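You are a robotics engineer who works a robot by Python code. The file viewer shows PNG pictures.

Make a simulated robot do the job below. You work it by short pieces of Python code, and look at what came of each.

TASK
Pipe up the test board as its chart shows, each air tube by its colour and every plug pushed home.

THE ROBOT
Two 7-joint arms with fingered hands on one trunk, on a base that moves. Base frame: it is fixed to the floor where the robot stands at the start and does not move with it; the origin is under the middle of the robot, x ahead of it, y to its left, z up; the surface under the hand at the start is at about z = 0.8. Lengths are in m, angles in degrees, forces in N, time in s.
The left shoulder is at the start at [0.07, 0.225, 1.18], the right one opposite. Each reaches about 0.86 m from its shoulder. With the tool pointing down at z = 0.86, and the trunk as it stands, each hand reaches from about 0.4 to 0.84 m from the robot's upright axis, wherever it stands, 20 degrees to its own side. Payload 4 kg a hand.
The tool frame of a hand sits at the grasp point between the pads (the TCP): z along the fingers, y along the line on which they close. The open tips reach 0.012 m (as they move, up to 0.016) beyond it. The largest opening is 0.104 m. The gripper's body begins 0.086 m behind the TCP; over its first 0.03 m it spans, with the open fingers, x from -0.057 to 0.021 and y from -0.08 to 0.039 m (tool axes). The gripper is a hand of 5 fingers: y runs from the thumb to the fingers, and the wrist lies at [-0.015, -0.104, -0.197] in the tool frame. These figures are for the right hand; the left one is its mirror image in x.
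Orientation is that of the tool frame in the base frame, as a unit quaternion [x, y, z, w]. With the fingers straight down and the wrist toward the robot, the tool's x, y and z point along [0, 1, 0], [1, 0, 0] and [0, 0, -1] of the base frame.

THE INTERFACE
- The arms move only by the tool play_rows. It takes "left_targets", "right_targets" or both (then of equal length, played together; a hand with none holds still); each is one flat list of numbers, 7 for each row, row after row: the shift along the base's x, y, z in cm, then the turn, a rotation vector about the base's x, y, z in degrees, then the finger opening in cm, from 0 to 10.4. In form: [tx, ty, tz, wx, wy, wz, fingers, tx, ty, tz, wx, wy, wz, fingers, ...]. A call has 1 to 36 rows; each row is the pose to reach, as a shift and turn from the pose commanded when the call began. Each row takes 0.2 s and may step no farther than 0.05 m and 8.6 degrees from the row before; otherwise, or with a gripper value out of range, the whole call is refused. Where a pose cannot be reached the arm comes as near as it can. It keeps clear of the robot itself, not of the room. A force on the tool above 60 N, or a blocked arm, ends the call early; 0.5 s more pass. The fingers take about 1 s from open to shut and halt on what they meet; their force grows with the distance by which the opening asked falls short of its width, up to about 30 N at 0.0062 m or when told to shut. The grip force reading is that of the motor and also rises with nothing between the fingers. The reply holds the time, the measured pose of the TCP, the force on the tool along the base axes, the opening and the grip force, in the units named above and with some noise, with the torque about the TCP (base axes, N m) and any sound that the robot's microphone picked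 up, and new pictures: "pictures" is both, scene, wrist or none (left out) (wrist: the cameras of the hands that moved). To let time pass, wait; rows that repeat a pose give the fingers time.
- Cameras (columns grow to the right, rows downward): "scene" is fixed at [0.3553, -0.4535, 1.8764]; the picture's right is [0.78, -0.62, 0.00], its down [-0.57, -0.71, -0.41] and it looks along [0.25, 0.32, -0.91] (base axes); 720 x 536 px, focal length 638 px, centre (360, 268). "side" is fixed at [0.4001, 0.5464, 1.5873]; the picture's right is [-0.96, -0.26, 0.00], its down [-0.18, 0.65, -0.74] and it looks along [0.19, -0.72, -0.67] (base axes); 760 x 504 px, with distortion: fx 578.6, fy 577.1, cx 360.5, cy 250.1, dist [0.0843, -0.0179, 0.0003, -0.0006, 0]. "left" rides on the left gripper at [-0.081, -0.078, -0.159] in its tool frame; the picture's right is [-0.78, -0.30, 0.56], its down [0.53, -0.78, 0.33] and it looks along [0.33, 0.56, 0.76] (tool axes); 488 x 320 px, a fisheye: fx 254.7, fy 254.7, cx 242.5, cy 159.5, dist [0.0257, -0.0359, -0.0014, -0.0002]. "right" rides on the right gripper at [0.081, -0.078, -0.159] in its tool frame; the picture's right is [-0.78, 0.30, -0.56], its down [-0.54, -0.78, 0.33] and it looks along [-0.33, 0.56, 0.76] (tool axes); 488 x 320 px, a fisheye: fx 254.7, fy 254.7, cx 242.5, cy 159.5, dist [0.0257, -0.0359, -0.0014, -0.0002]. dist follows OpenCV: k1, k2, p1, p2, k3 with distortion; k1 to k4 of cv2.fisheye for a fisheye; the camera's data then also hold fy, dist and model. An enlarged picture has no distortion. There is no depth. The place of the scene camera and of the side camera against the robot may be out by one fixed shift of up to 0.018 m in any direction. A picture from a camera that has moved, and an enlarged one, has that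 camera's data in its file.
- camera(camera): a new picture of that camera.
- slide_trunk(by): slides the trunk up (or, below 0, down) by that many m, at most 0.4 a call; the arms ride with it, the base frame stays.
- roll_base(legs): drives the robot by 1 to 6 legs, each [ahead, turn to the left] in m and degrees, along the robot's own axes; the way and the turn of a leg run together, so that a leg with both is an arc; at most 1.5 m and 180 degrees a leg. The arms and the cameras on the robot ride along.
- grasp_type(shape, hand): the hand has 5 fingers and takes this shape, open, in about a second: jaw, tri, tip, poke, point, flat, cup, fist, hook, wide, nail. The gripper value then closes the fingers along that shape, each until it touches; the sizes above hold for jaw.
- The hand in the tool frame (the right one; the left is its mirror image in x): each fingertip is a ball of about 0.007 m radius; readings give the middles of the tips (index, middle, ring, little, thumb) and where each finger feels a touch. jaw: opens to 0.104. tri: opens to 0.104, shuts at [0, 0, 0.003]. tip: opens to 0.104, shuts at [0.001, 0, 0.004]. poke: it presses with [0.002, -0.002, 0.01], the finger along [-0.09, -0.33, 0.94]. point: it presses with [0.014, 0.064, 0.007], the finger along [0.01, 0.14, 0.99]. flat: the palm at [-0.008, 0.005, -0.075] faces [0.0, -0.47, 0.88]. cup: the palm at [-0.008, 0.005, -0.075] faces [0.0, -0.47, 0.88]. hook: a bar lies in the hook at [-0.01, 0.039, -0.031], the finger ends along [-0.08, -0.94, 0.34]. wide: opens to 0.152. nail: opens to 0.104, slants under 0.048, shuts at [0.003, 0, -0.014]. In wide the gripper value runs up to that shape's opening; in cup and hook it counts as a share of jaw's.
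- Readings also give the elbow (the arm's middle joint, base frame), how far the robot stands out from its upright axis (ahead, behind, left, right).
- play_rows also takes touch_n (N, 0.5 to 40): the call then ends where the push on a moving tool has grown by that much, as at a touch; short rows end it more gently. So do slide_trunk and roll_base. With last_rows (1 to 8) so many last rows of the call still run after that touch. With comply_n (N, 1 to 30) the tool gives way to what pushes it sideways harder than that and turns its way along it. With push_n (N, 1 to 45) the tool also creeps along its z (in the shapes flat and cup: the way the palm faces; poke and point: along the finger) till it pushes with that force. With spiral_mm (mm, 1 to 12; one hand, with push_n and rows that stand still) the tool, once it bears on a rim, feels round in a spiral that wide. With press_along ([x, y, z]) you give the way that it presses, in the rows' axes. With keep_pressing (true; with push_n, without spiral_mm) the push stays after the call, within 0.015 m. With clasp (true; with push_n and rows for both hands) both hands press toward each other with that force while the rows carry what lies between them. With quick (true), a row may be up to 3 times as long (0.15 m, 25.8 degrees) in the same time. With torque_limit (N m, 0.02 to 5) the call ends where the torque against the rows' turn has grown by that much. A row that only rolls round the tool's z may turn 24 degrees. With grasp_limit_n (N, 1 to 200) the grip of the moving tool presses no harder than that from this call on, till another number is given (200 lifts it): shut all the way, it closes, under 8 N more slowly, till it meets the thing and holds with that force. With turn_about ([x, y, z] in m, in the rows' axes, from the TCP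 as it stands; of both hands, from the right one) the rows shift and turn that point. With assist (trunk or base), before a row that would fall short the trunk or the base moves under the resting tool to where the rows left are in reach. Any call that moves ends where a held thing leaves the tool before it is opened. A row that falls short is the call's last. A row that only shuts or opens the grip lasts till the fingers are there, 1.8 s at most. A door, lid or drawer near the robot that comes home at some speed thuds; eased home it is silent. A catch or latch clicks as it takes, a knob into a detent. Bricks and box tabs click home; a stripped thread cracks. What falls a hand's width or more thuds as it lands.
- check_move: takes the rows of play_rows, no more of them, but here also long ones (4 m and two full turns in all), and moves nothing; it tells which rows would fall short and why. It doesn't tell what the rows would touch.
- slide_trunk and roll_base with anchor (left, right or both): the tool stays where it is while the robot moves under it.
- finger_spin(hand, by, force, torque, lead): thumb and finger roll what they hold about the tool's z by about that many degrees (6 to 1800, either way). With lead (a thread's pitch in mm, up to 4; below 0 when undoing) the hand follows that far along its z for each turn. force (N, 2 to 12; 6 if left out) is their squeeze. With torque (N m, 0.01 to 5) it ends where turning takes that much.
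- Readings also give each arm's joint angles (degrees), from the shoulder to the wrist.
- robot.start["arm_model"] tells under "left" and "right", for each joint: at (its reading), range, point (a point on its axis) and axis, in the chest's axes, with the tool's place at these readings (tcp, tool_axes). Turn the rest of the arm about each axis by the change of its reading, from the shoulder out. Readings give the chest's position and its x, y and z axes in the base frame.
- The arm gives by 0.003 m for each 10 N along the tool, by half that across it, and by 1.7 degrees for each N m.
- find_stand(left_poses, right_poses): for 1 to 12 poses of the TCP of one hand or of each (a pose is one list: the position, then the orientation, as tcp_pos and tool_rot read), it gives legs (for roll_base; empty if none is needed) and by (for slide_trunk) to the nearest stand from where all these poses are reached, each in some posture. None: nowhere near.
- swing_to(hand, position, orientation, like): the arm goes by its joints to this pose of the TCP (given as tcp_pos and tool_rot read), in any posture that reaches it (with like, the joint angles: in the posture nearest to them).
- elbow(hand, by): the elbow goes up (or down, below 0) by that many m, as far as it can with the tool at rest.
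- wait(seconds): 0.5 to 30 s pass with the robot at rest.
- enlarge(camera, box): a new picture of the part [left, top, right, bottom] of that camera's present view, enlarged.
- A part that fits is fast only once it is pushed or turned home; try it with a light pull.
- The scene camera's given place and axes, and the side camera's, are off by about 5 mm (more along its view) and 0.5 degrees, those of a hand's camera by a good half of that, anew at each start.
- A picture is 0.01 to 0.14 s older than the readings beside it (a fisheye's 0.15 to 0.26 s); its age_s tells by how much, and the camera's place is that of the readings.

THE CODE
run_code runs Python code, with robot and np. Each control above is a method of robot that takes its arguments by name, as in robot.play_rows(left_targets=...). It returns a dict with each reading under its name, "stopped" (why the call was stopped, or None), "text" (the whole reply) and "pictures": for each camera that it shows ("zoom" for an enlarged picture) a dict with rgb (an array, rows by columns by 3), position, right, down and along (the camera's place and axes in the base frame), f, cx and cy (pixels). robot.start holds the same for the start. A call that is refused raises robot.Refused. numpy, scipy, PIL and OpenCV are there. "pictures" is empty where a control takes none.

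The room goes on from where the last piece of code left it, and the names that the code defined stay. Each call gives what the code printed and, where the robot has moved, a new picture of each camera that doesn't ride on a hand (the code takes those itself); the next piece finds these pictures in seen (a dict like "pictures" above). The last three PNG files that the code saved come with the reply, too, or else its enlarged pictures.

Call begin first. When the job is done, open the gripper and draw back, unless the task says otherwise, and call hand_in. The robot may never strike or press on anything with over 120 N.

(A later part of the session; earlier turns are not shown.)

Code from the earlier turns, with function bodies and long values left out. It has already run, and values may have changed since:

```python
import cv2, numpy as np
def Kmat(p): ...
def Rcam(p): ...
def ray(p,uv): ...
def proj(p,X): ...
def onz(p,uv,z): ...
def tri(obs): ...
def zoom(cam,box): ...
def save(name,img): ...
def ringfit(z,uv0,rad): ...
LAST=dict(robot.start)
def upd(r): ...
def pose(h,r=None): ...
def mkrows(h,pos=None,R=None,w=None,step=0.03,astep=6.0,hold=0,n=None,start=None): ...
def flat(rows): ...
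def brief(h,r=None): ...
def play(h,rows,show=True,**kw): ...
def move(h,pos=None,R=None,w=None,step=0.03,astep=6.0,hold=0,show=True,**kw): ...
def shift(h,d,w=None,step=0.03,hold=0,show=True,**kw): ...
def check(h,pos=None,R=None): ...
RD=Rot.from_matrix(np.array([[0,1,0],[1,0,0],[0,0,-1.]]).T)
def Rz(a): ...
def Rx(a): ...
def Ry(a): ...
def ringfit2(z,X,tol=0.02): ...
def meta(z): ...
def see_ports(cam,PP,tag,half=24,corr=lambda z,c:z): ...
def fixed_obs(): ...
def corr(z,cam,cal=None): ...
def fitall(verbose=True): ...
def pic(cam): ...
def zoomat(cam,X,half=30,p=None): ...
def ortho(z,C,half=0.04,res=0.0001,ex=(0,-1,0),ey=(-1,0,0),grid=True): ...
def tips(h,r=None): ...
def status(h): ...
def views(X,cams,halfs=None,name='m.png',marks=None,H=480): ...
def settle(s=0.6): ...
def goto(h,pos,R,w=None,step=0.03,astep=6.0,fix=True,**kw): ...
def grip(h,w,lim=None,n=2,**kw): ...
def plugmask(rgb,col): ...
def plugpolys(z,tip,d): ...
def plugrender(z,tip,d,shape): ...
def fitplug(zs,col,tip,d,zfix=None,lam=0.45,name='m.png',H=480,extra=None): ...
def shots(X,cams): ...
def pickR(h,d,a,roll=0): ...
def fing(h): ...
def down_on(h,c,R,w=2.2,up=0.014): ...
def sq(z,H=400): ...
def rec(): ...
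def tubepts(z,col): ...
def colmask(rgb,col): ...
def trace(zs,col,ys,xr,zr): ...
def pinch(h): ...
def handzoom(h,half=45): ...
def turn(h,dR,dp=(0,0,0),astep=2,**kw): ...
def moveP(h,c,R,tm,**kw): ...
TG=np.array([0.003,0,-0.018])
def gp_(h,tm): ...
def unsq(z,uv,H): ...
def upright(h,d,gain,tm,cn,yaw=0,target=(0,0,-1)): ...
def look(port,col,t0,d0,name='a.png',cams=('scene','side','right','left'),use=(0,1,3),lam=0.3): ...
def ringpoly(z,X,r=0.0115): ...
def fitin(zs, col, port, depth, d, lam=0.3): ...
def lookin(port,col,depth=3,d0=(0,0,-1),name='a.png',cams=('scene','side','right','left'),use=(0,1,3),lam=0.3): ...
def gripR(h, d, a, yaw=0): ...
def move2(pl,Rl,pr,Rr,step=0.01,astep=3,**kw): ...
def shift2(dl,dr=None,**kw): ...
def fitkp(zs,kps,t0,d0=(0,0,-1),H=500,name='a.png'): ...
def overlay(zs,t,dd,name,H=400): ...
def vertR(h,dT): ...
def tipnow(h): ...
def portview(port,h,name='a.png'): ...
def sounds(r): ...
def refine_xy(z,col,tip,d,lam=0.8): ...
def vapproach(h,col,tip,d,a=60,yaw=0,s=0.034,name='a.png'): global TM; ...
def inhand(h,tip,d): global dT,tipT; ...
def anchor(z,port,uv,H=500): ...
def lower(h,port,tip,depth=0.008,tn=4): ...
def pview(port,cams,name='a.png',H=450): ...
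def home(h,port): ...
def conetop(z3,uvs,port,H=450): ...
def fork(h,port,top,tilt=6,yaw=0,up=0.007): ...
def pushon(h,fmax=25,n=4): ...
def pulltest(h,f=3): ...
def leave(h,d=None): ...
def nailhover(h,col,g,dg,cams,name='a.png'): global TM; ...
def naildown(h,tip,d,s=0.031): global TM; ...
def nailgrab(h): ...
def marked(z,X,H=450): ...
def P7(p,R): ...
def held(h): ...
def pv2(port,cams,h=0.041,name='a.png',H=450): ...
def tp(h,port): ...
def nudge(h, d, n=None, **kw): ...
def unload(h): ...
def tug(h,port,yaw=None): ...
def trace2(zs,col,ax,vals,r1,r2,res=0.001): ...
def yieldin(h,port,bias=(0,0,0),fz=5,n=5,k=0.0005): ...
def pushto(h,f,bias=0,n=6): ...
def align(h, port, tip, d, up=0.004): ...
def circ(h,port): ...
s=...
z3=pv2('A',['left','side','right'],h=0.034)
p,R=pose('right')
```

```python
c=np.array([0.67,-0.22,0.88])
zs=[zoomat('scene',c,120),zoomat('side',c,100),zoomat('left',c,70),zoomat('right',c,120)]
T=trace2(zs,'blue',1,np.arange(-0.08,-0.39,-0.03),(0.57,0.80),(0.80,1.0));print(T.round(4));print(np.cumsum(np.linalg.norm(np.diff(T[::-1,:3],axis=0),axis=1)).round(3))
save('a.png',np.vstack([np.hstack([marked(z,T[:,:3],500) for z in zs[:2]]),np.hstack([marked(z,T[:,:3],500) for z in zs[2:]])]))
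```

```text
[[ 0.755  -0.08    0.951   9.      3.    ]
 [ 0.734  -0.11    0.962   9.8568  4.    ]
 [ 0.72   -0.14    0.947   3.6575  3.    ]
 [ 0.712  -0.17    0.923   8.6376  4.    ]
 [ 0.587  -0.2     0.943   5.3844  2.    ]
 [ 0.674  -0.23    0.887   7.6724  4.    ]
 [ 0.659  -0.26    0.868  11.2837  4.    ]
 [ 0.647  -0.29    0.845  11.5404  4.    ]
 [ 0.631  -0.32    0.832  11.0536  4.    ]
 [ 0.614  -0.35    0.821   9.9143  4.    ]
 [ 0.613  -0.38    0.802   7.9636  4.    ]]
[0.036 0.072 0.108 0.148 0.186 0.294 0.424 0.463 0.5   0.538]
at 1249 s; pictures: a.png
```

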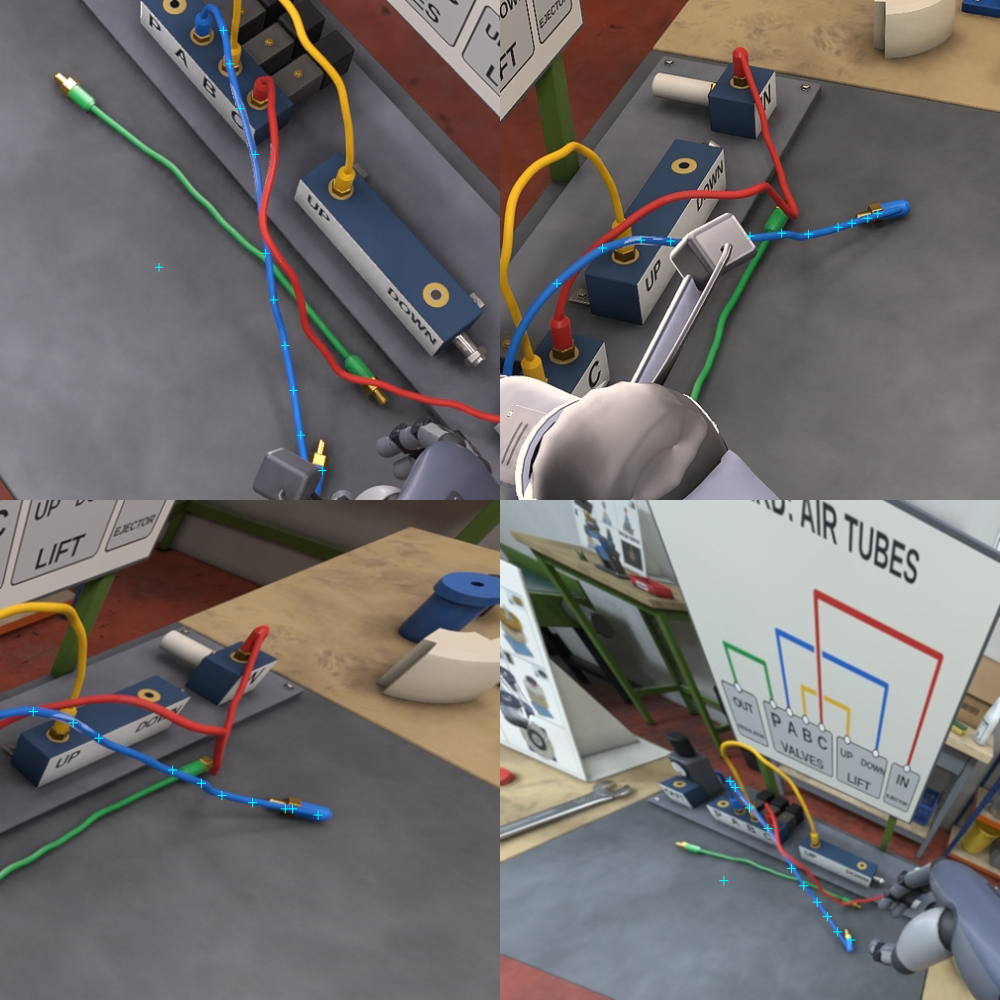

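```python
Tr=trace2(zs,'red',1,np.arange(-0.14,-0.36,-0.02),(0.62,0.79),(0.80,0.99));print(Tr.round(4))
Tb=trace2(zs,'blue',1,np.arange(-0.17,-0.30,-0.02),(0.63,0.73),(0.82,0.94));print(Tb.round(4))
```

```text
[[ 0.74   -0.14    0.949   7.7126  3.    ]
 [ 0.736  -0.16    0.945  11.0849  4.    ]
 [ 0.72   -0.18    0.95   10.8449  4.    ]
 [ 0.699  -0.2     0.945  11.2669  4.    ]
 [ 0.675  -0.22    0.935  10.7567  4.    ]
 [ 0.668  -0.24    0.928   9.578   4.    ]
 [ 0.67   -0.26    0.914   9.2083  4.    ]
 [ 0.668  -0.28    0.885   7.9371  4.    ]
 [ 0.664  -0.3     0.859   6.9499  3.    ]
 [ 0.67   -0.32    0.844   6.0253  4.    ]
 [ 0.675  -0.34    0.828   7.3332  4.    ]]
[[ 0.712  -0.17    0.923   8.6376  4.    ]
 [ 0.726  -0.19    0.905   5.1534  2.    ]
 [ 0.663  -0.21    0.904   5.5005  2.    ]
 [ 0.674  -0.23    0.887   7.6724  4.    ]
 [ 0.665  -0.25    0.873  10.9795  4.    ]
 [ 0.655  -0.27    0.86   11.3684  4.    ]
 [ 0.647  -0.29    0.845  11.5404  4.    ]]
at 1249 s; pictures: none, as the robot has not moved
```

```python
c=np.array([0.627,-0.327,0.830]);R=Rz(-28)*Rx(10)*RD;p=c-R.apply([0.002,0,-0.012])
print(p,check('right',p,R).split('\n')[0][:200])
goto('right',p+[-0.03,0,0.09],R,w=2.6,step=0.015,astep=4,fix=False)
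goto('right',p+[-0.004,0,0.035],R,step=0.006,touch_n=4)
z0=[zoomat('right',c,70),zoomat('side',c,35)]
goto('right',p,R,step=0.003,touch_n=3);fing('right');print(tips('right')[[0,1,4]].round(3))
zs=z0+[zoomat('right',c,70),zoomat('side',c,35)]
save('a.png',np.hstack([marked(z,c,380) for z in zs]))
```

```text
[ 0.6271 -0.3269  0.8178] every row is in reach
right t 1252.3 p [ 0.5947 -0.3285  0.9063] z [ 0.077  0.158 -0.984] y [ 0.885 -0.465 -0.006] F [-0.4, -1.4, -0.3] T [0.04, 0.0, 0.0] w 0.0253 g 0.1 stop None
right t 1256.8 p [ 0.6247 -0.3265  0.852 ] z [ 0.084  0.15  -0.985] y [ 0.881 -0.474  0.003] F [-0.3, 0.2, 0.1] T [0.01, 0.02, -0.03] w 0.0253 g 0.1 stop None
right t 1261.4 p [ 0.6271 -0.3278  0.8188] z [ 0.076  0.155 -0.985] y [ 0.885 -0.465 -0.005] F [-0.1, 0.5, -0.2] T [-0.02, 0.02, 0.01] w 0.0253 g 0.0 stop None
  w 0.0253 g 0.0 tips [0.008, 0.0206, 0.0048] [-0.0088, 0.0206, 0.0041] [0.0001, -0.0218, 0.0031] touch [[0.004, 0.0053, 0.004], [-0.0049, 0.008, 0.0043], None, None, [-0.0002, -0.0062, 0.0024]]
[[ 0.649 -0.33   0.815]
 [ 0.642 -0.344  0.813]
 [ 0.608 -0.317  0.816]]
at 1261 s; pictures: scene, side, a.png
```

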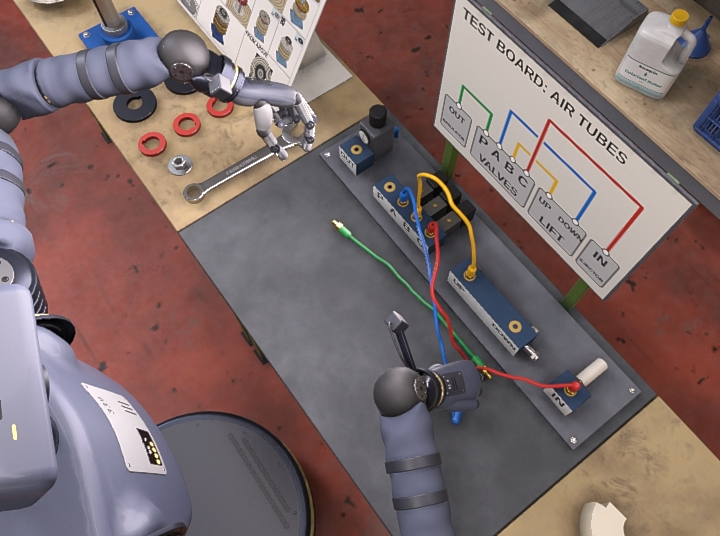

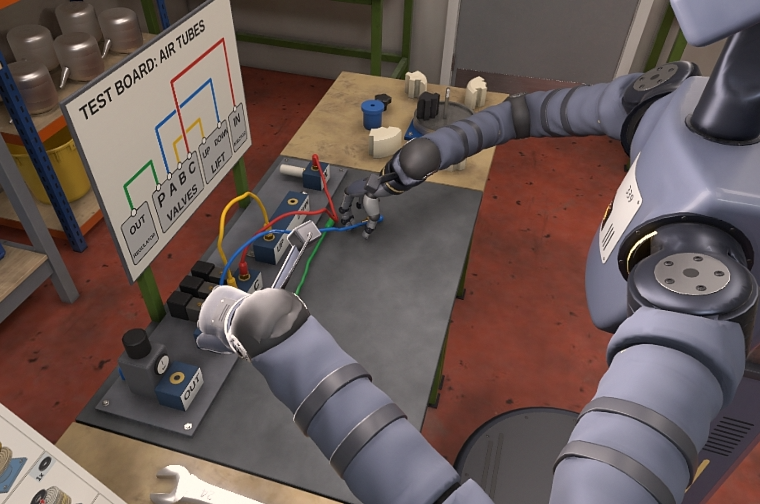

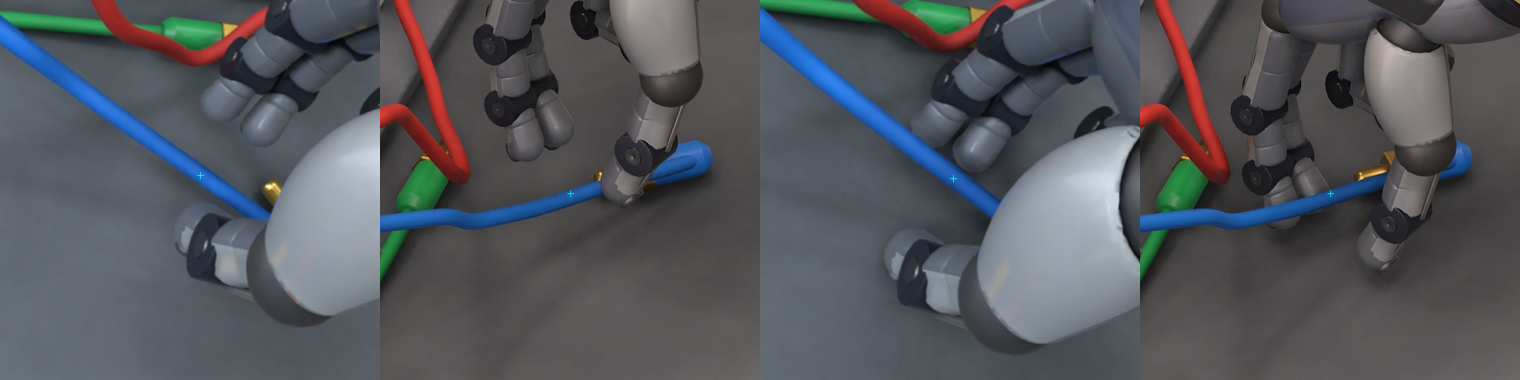

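```python
grip('right',0,7,n=3,show=False);settle();fing('right')
goto('right',[0.56,-0.29,0.86],Rz(-35)*Rx(10)*RD,step=0.006,astep=2,fix=False,touch_n=3)
goto('right',[0.555,-0.305,0.98],Rz(-30)*Rx(15)*RD,step=0.006,astep=2,fix=False,touch_n=3);fing('right')
goto('left',[0.64,-0.05,1.05],Rz(-30)*Rx(-25)*RD,w=3.0,step=0.015,astep=4,fix=False)
c=np.array([0.63,-0.21,0.96])
zs=[zoomat('scene',c,90),zoomat('side',c,90),zoomat('left',c,90),zoomat('right',c,120)]
T=trace2(zs,'blue',1,np.arange(-0.13,-0.30,-0.02),(0.54,0.74),(0.86,1.04));print(T.round(4))
save('a.png',np.vstack([np.hstack([marked(z,T[:,:3],450) for z in zs[:2]]),np.hstack([marked(z,T[:,:3],450) for z in zs[2:]])]))
```

```text
w 0.0001 g 6.5 tips [0.0083, 0.0, 0.0031] [-0.0089, -0.0017, 0.0031] [0.0005, -0.006, 0.0032] touch [[0.004, 0.0053, 0.004], [-0.0049, 0.008, 0.0043], None, None, [-0.0002, -0.0062, 0.0024]]
right t 1268.4 p [ 0.5604 -0.2874  0.859 ] z [ 0.104  0.141 -0.984] y [ 0.818 -0.576  0.004] F [-0.1, 0.3, -1.2] T [0.0, 0.01, -0.01] w 0.0001 g 6.4 stop None
right t 1274.2 p [ 0.5553 -0.3057  0.9809] z [ 0.132  0.227 -0.965] y [ 0.867 -0.498  0.001] F [-0.1, 0.8, -0.7] T [-0.02, 0.03, -0.01] w 0.0001 g 6.7 stop None
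  w 0.0001 g 6.7 tips [0.0078, -0.0005, 0.0029] [-0.0089, -0.0017, 0.0031] [0.0, -0.0053, 0.0024] touch [[0.004, 0.0053, 0.004], [-0.0049, 0.008, 0.0043], None, None, [-0.0002, -0.0062, 0.0024]]
left t 1277.5 p [ 0.6405 -0.0477  1.0511] z [-0.216 -0.366 -0.905] y [ 0.866 -0.499 -0.005] F [-0.2, 0.6, -0.3] T [0.02, -0.04, 0.0] w 0.0297 g 0.1 stop None
[[ 0.674  -0.13    0.971   6.296   3.    ]
 [ 0.659  -0.15    0.975   7.5529  3.    ]
 [ 0.636  -0.17    0.982  10.5477  4.    ]
 [ 0.616  -0.19    0.988  11.877   4.    ]
 [ 0.597  -0.21    0.994  11.8029  4.    ]
 [ 0.58   -0.23    0.998  11.8193  4.    ]
 [ 0.573  -0.25    0.996  11.6594  4.    ]
 [ 0.563  -0.27    0.997  11.7842  4.    ]
 [ 0.559  -0.29    0.992   6.4318  4.    ]]
at 1278 s; pictures: scene, side, a.png
```

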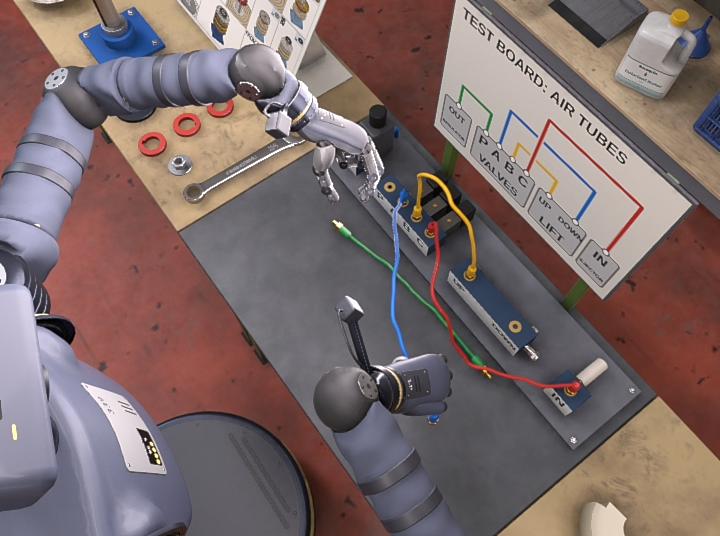

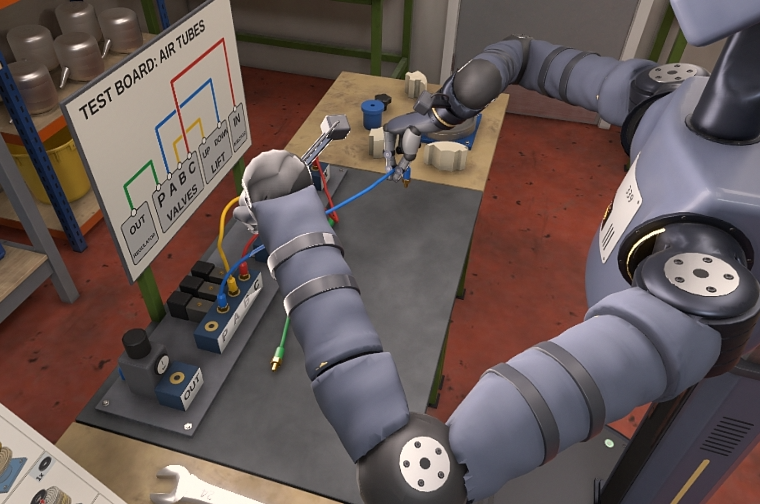

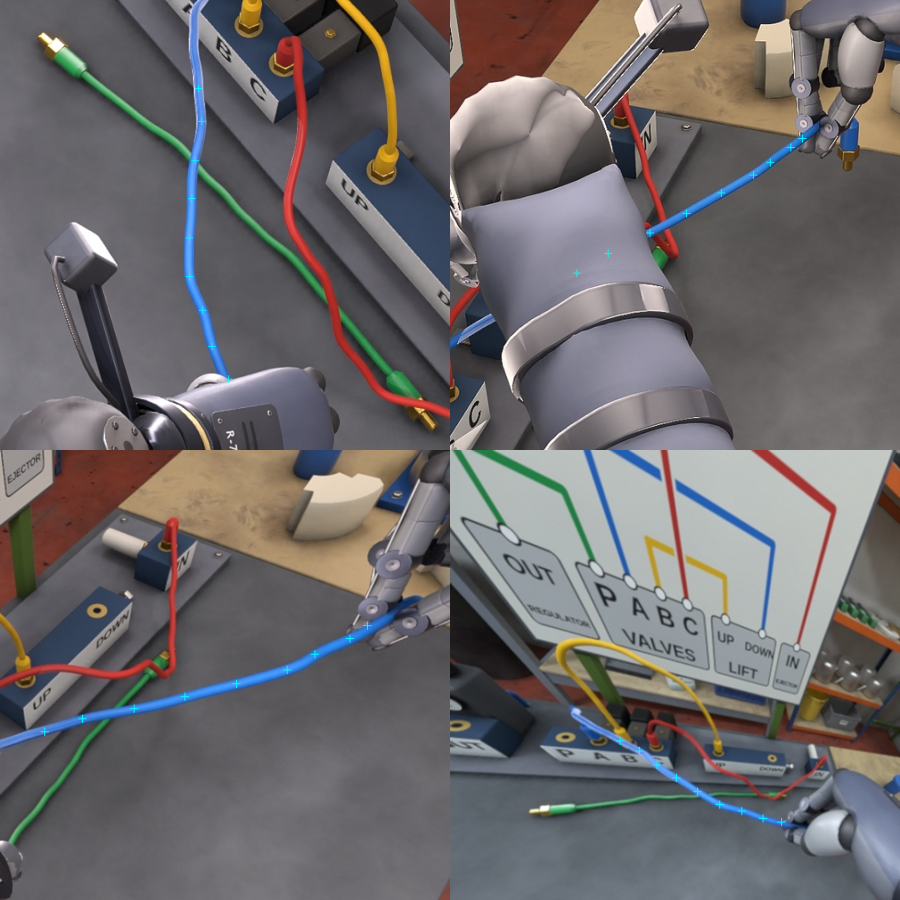

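```python
c=np.array([0.616,-0.19,0.988]);R=Rz(-38)*Rx(-20)*RD;p=c-R.apply(TG)
t=check('left',p,R).split('\n')[0][:250];print(t)
if 'every row' in t:
    goto('left',p-R.apply([0,0,0.055]),R,w=3.4,step=0.012,astep=4,fix=False)
    goto('left',p,R,step=0.005,fix=False,touch_n=4)
    z0=zoomat('left',c,70)
    grip('left',0,7,n=3,show=False);settle();fing('left');print(LAST['left_mean force'])
    zs=[z0,zoomat('left',c,70),zoomat('right',c,60)]
    save('a.png',np.hstack([marked(z,c) for z in zs]))
```

```text
every row is in reach
left t 1281.2 p [ 0.6202 -0.1845  1.0226] z [-0.214 -0.271 -0.939] y [ 0.79  -0.613 -0.002] F [-0.5, 0.0, -0.9] T [-0.02, 0.02, -0.02] w 0.0332 g 0.1 stop None
left t 1284.4 p [ 0.611  -0.1952  0.9727] z [-0.208 -0.266 -0.941] y [ 0.787 -0.617  0.   ] F [0.1, 0.6, 0.6] T [-0.01, 0.01, 0.0] w 0.0332 g 0.1 stop None
  w 0.0 g 6.8 tips [-0.009, 0.0037, 0.0038] [0.0083, 0.0016, 0.0027] [-0.0004, -0.005, 0.0017] touch [[-0.0047, 0.0045, 0.0032], [0.0056, 0.0059, 0.0038], None, None, [0.0014, -0.0085, 0.0035]]
[-0.19, -0.07, -0.01]
at 1287 s; pictures: scene, side, a.png
```

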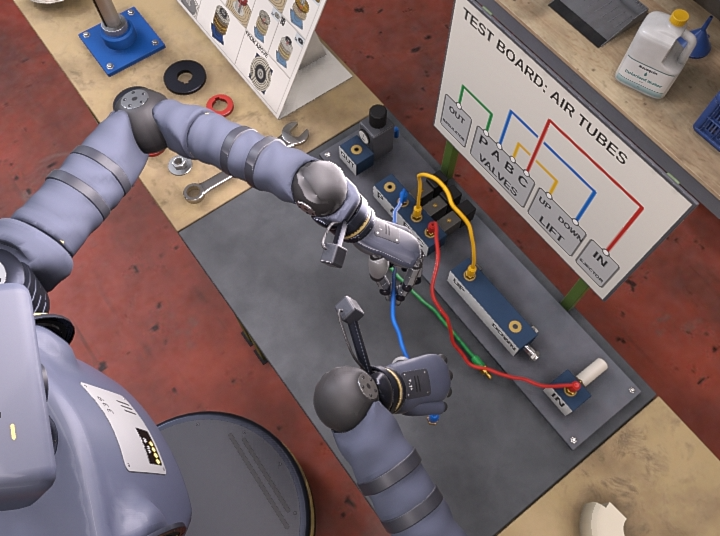

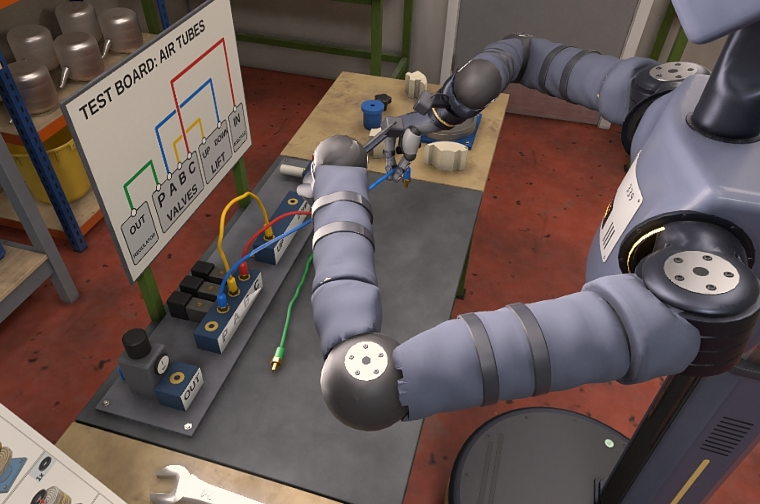

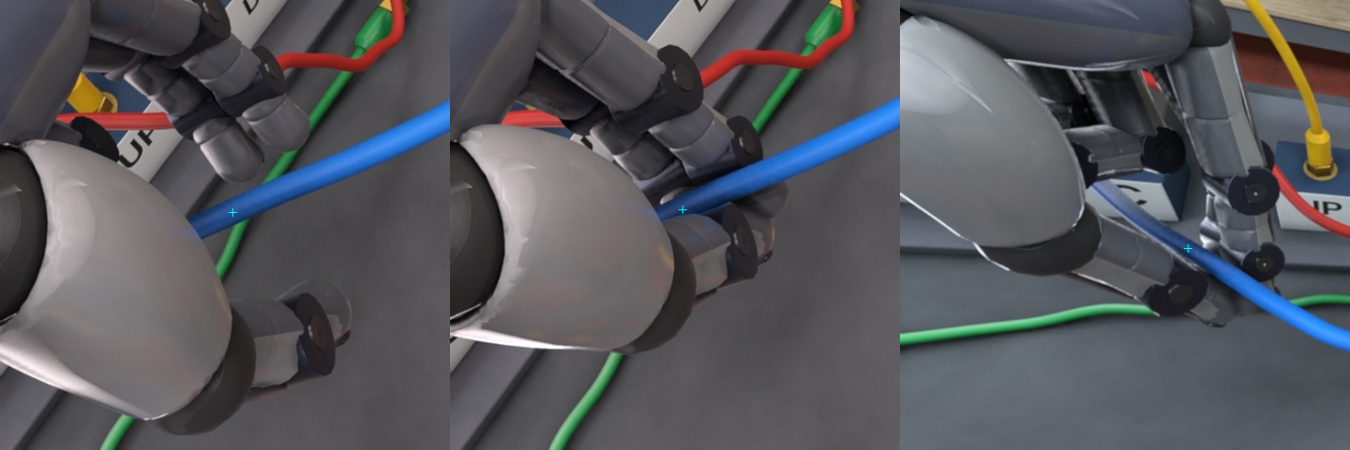

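```python
move2(np.array([0.64,-0.13,1.035]),Rz(-35)*Rx(-20)*RD,np.array([0.575,-0.215,0.97]),Rz(-30)*Rx(25)*RD,step=0.006,astep=2,touch_n=3);settle()
grip('right',3.0,200,n=3,show=False);settle(1)
p,R=pose('right');shift('right',R.apply([0,0,-0.03])+[-0.02,-0.04,0],step=0.01,touch_n=4)
goto('right',[0.56,-0.36,0.94],Rz(-10)*Rx(35)*RD,step=0.015,astep=3,fix=False)
settle(3)
g=np.array([0.60,-0.2,0.90])
zs=[zoomat('scene',g,60),zoomat('right',g,90),zoomat('left',g,80)]
save('a.png',np.hstack([marked(z,g) for z in zs]))
```

```text
left t 1291.8 p [ 0.6403 -0.1305  1.0347] z [-0.202 -0.282 -0.938] y [ 0.816 -0.578 -0.002] F [-1.8, -0.4, -1.4] T [0.0, -0.04, 0.01] w 0.0 g 7.3 stop None
right t 1291.8 p [ 0.575  -0.216   0.9698] z [ 0.214  0.364 -0.906] y [ 0.865 -0.501  0.002] F [1.5, 0.3, 0.0] T [0.01, 0.01, -0.03] w 0.0001 g 7.1 stop None
right t 1297.9 p [ 0.5469 -0.2656  0.9964] z [ 0.213  0.365 -0.906] y [ 0.867 -0.499  0.003] F [0.8, -0.1, -0.3] T [-0.01, 0.0, -0.01] w 0.03 g 0.1 stop None
right t 1300.7 p [ 0.5609 -0.3613  0.939 ] z [ 0.096  0.566 -0.819] y [ 0.985 -0.174 -0.005] F [-0.2, -0.6, 0.1] T [0.01, 0.02, 0.01] w 0.03 g 0.0 stop None
at 1304 s; pictures: scene, side, a.png
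```

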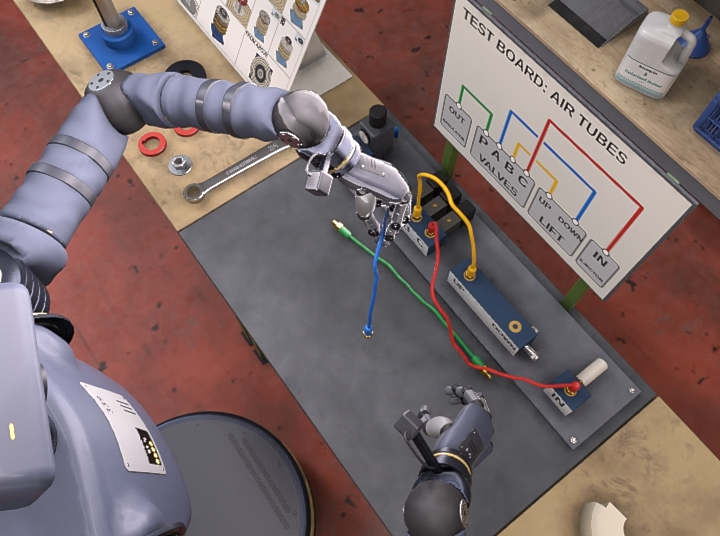

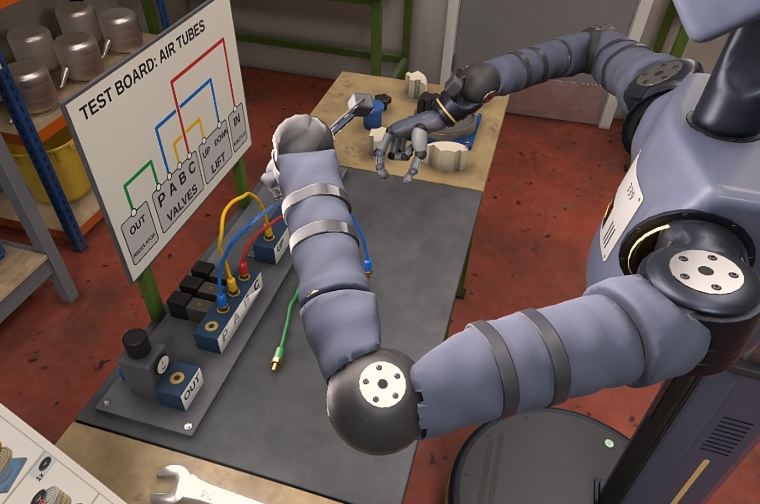

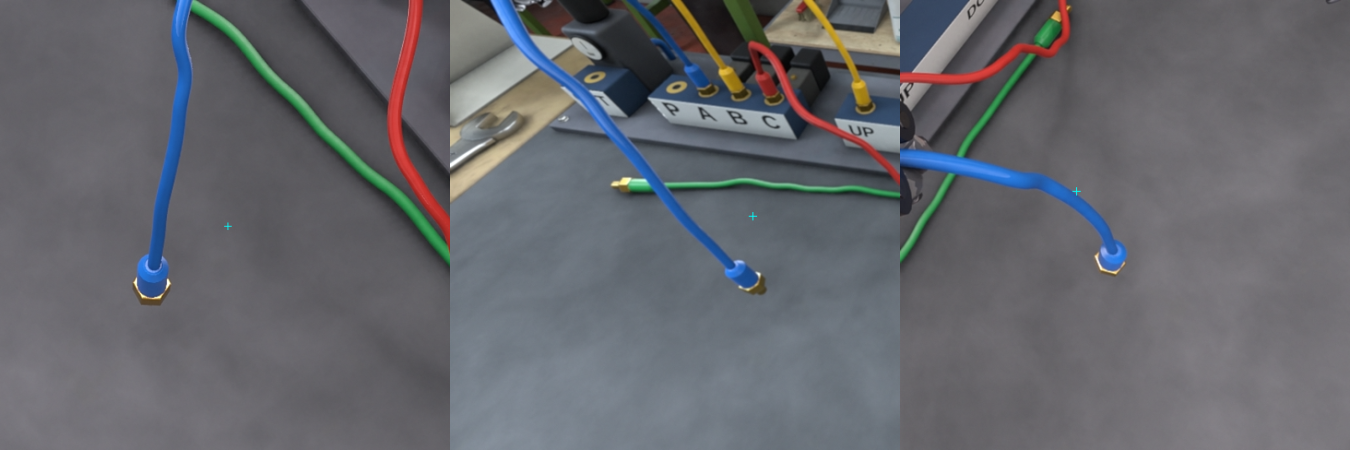

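```python
X,e=tri([(zs[0],unsq(zs[0],(152,278),450)),(zs[1],unsq(zs[1],(292,272),450)),(zs[2],unsq(zs[2],(211,257),450))]);print(X,e)
zs=shots(X,['scene','right','left'])
tip,d=fitplug(zs,'blue',X+[0,0,-0.032],[0,-0.05,-1],lam=0.8,H=400)
if np.linalg.norm(tip-d*0.033-X)<0.007 and d[2]<-0.9 and max(e)<3:
    t3=vapproach('right','blue',tip,d,a=72,yaw=-20);print(t3)
    settle(1);c=pinch('right')
    zs=[zoomat('right',c,45),zoomat('left',c,25),zoomat('side',c,20)]
    save('b.png',np.hstack([marked(z,[c]+list(tips('right')[[0,1,4]]),500) for z in zs]));print(c)
```

```text
[ 0.5695 -0.1868  0.8616] [1.9, 1.8, 0.7]
plug tip [ 0.5699 -0.1877  0.8321] dir [-0.042 -0.022 -0.999] score 337
every row is in reach
right t 1310.5 p [ 0.5578 -0.2233  0.8703] z [ 0.07   0.271 -0.96 ] y [ 0.939 -0.342 -0.028] F [0.0, 0.2, 0.4] T [-0.02, -0.01, 0.0] w 0.03 g 0.1 stop None
right t 1313.9 p [ 0.5678 -0.1961  0.8685] z [ 0.063  0.263 -0.963] y [ 0.939 -0.341 -0.032] F [-0.2, 0.6, -0.2] T [-0.01, -0.02, 0.0] w 0.03 g 0.1 stop None
  hand-camera shift mm [-0.9 -2. ]
  hand-camera shift mm [-0.2  0.5]
  left over mm [-0.9  1.  -0.2]
[ 0.5688 -0.1892  0.8321]
[ 0.5701 -0.1875  0.8656]
at 1319 s; pictures: scene, side, m.png, a.png, b.png
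```

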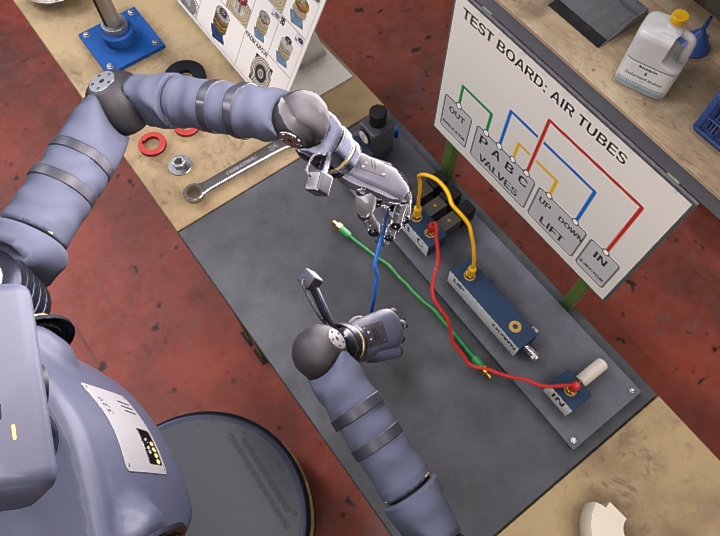

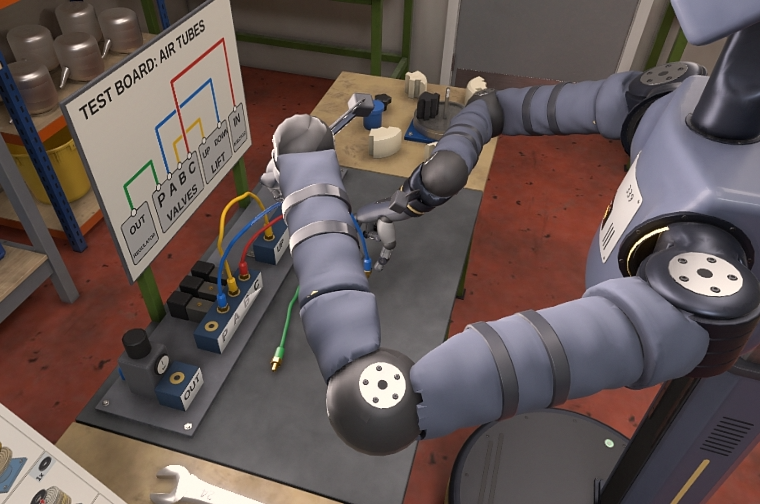

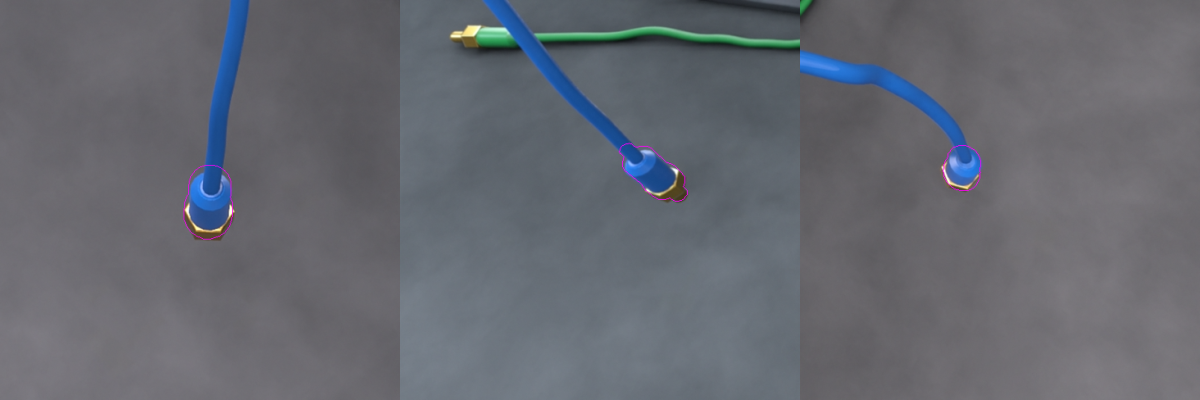

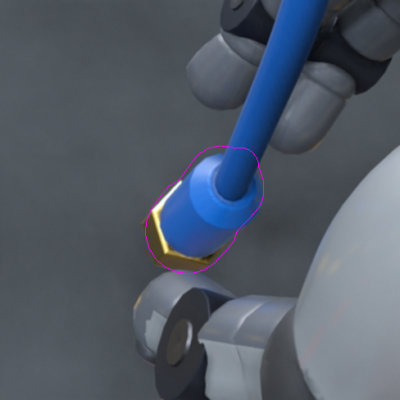

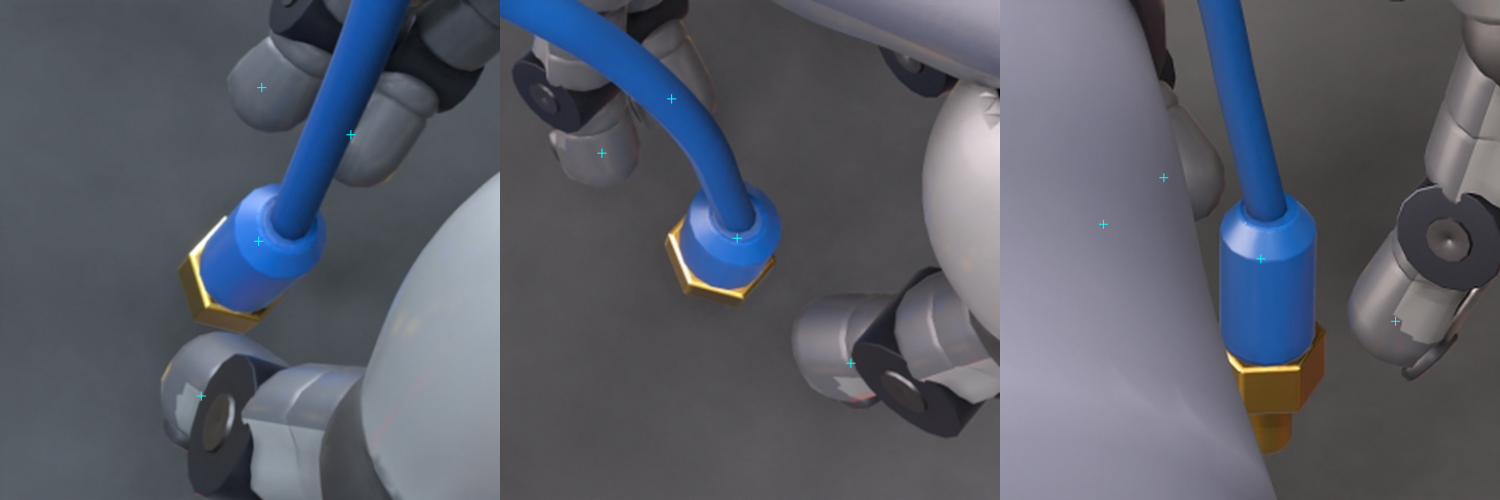

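```python
tip,d=fitkp(zs,[(0,47,(286,218)),(0,22,(235,272)),(1,47,(237,217)),(1,22,(222,255)),(2,47,(267,208)),(2,22,(268,335)),(2,0,(268,435))],t3,d0=d)
e=tip-d*0.033-pinch('right');print(e*1000)
if np.linalg.norm(e)<0.007:
    nudge('right',e)
    grip('right',0,5,n=3,show=False);settle();fing('right');grip('right',0,12,n=2,show=False);settle();fing('right')
    c=pinch('right');zs=[zoomat('right',c,45),zoomat('side',c,22),zoomat('left',c,25)]
    save('b.png',np.hstack([sq(z,450) for z in zs]))
```

```text
tip [ 0.5691 -0.1881  0.8279] dir [-0.035  0.007 -0.999] res [-0.4  0.1 -0.1 -0.2  0.8  0.2  1.6 -0.3 -1.2 -0.1 -0.8 -0.4 -0.3  0.6]
[ 0.0761 -0.8766 -4.7855]
[ 0.5715 -0.1889  0.8641] [-0.09, 0.09, -0.45] [] 
  w 0.0069 g 3.7 tips [0.0083, 0.0106, 0.0043] [-0.0086, 0.0083, 0.0045] [-0.0004, -0.0151, 0.0023] touch [[0.0074, 0.0051, 0.0045], [-0.0046, 0.0033, 0.0043], None, None, [0.0006, -0.0094, 0.0033]]
  w 0.007 g 8.2 tips [0.0092, 0.0095, 0.0033] [-0.0092, 0.0071, 0.0028] [-0.0012, -0.0139, 0.0028] touch [[0.0081, 0.0052, 0.0033], [-0.0059, 0.0028, 0.005], None, None, [0.0016, -0.0094, 0.0031]]
at 1325 s; pictures: scene, side, a.png, b.png
```

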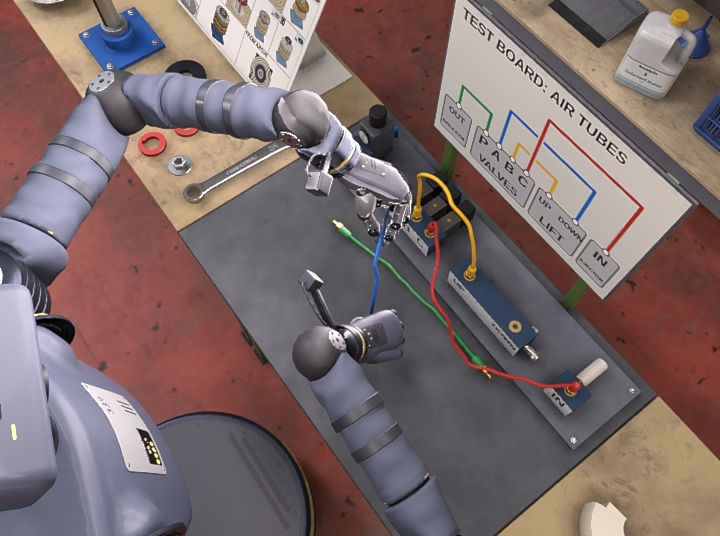

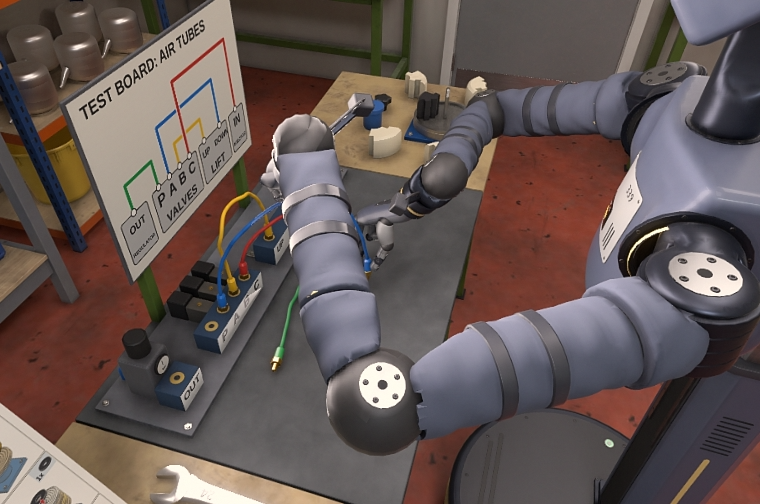

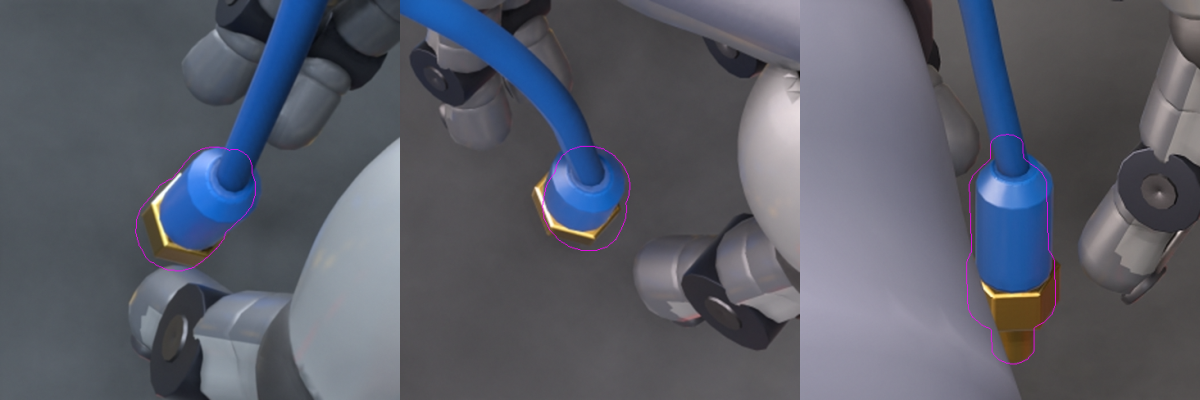

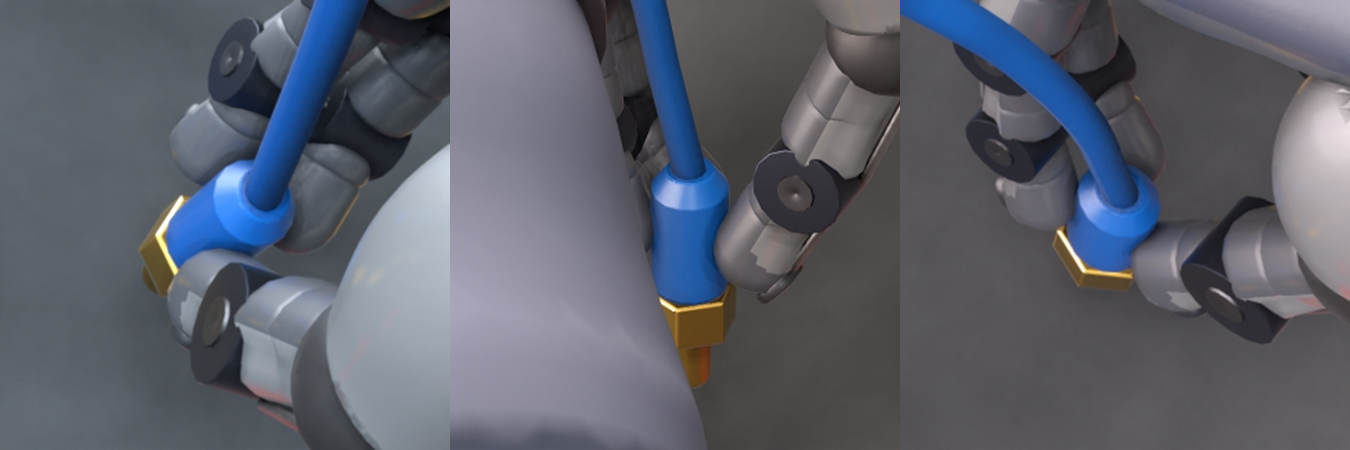

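```python
r=move2(np.array([0.66,-0.15,1.02]),Rz(-25)*Rx(-30)*RD,np.array([0.60,-0.27,0.955]),Rz(-15)*Rx(16)*RD,step=0.007,astep=2,touch_n=4);settle();fing('right')
if not r['stopped']:
    r=move2(np.array([0.715,-0.215,0.985]),Rz(0)*Rx(-45)*RD,np.array([0.755,-0.338,0.925]),Rz(0)*Rx(16)*RD,step=0.007,astep=2,touch_n=4);settle(1);fing('right')
c=pinch('right')+[0,0,-0.012]
zs=[zoomat('scene',c,22),zoomat('side',c,20),zoomat('left',c,28)]
save('a.png',np.hstack([sq(z,500) for z in zs]))
```

```text
left t 1330.0 p [ 0.66   -0.1507  1.0206] z [-0.21  -0.454 -0.866] y [ 0.908 -0.418 -0.001] F [0.3, 0.1, 0.1] T [0.0, 0.0, -0.02] w 0.0 g 6.7 stop None
right t 1330.0 p [ 0.5986 -0.271   0.9547] z [ 0.067  0.267 -0.961] y [ 0.967 -0.256 -0.003] F [-0.1, -0.1, -0.1] T [0.01, 0.03, 0.01] w 0.0047 g 7.9 stop None
  w 0.0047 g 7.9 tips [0.0085, 0.0084, 0.0045] [-0.0085, 0.0069, 0.0042] [-0.0012, -0.0139, 0.0028] touch [[0.0076, 0.0046, 0.004], [-0.0048, 0.0034, 0.0053], None, None, [0.0017, -0.0089, 0.0032]]
left t 1338.0 p [ 0.7159 -0.2151  0.9845] z [ 0.003 -0.699 -0.715] y [1.    0.001 0.003] F [0.8, 0.6, -0.2] T [0.04, 0.02, 0.02] w 0.0 g 6.9 stop None
right t 1338.0 p [ 0.7564 -0.3368  0.9266] z [ 0.001  0.283 -0.959] y [ 1.    -0.006 -0.001] F [-0.2, -0.3, 0.0] T [0.0, -0.02, 0.0] w 0.0047 g 8.0 stop None
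  w 0.0047 g 7.6 tips [0.0085, 0.0084, 0.0045] [-0.0085, 0.0069, 0.0042] [-0.0012, -0.0139, 0.0028] touch [[0.0071, 0.0055, 0.004], [-0.0058, 0.002, 0.0054], None, None, [0.0003, -0.0095, 0.0031]]
at 1339 s; pictures: scene, side, a.png
```

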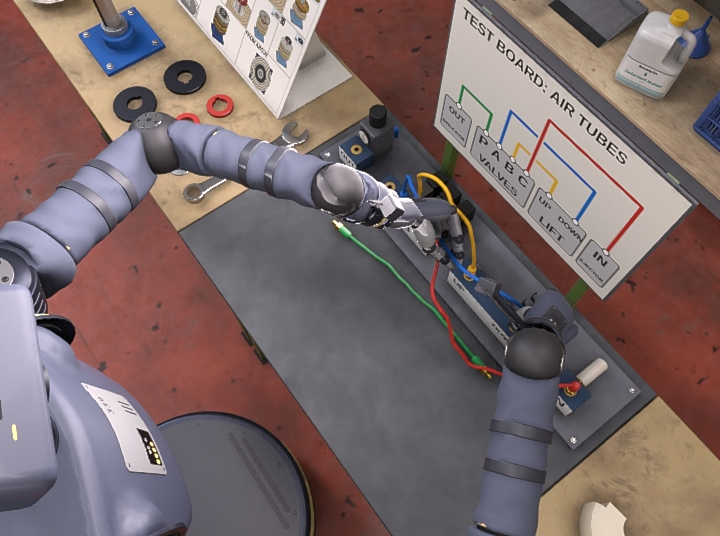

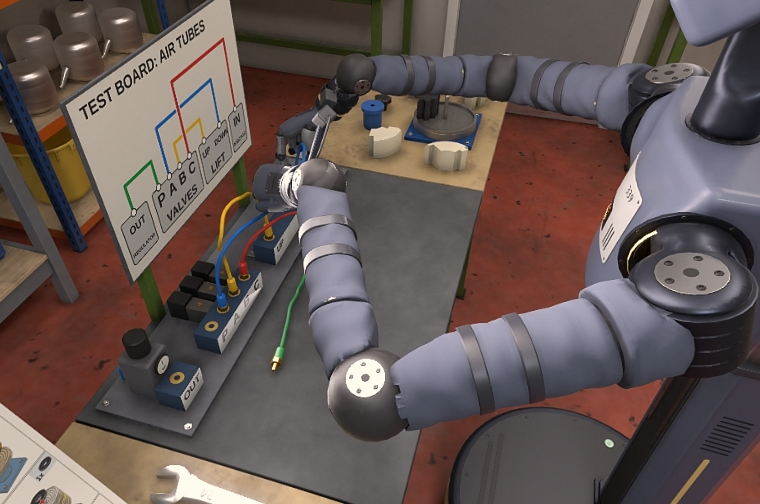

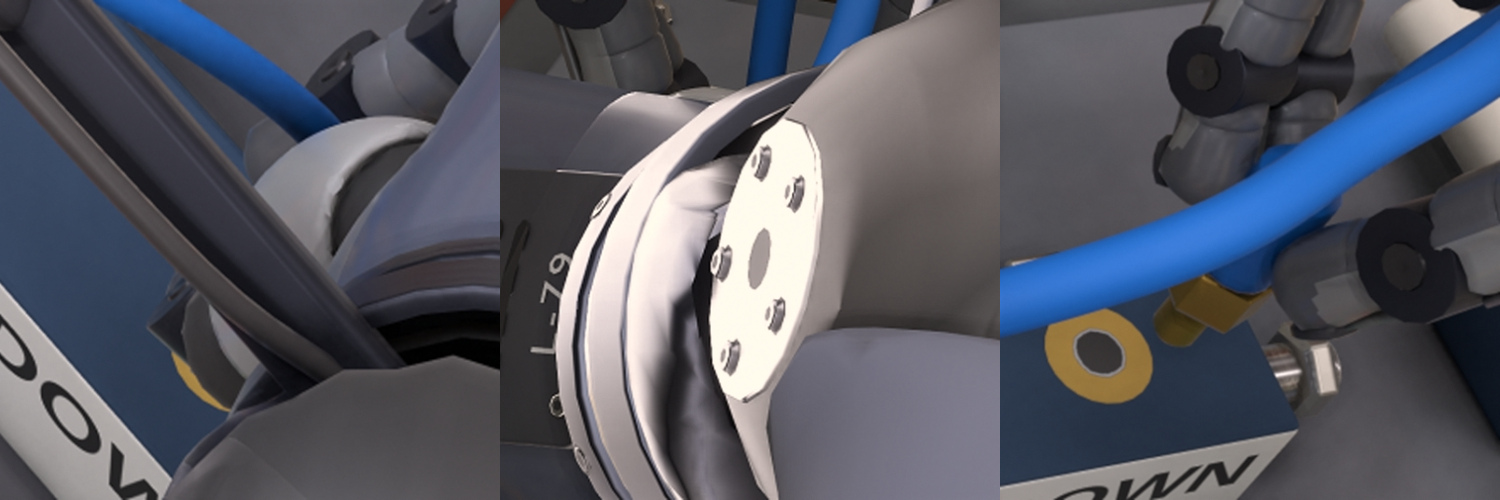

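```python
r=move2(np.array([0.735,-0.218,0.965]),Rz(8)*Rx(-50)*RD,np.array([0.762,-0.340,0.915]),Rz(25)*Rx(16)*RD,step=0.004,astep=2,touch_n=4);settle(1);fing('right')
c=pinch('right')+[0,0,-0.018]
zs=[zoomat('scene',c,22),zoomat('right',c,45),zoomat('left',c,30)]
save('a.png',np.hstack([sq(z,500) for z in zs]))
```

```text
left t 1342.1 p [ 0.7343 -0.2177  0.9655] z [ 0.112 -0.763 -0.637] y [0.99  0.142 0.003] F [-0.1, 0.3, 0.2] T [0.01, 0.01, 0.0] w 0.0 g 7.3 stop None
right t 1342.1 p [ 0.76   -0.3415  0.9145] z [-0.115  0.25  -0.961] y [0.907 0.421 0.001] F [0.1, -0.2, -0.4] T [0.03, -0.01, 0.01] w 0.0047 g 8.3 stop None
  w 0.0047 g 7.4 tips [0.0085, 0.0084, 0.0045] [-0.0085, 0.0069, 0.0042] [-0.0012, -0.0139, 0.0028] touch [[0.0077, 0.0047, 0.0043], [-0.0051, 0.0027, 0.005], None, None, [0.0014, -0.0092, 0.0025]]
at 1343 s; pictures: scene, side, a.png
```

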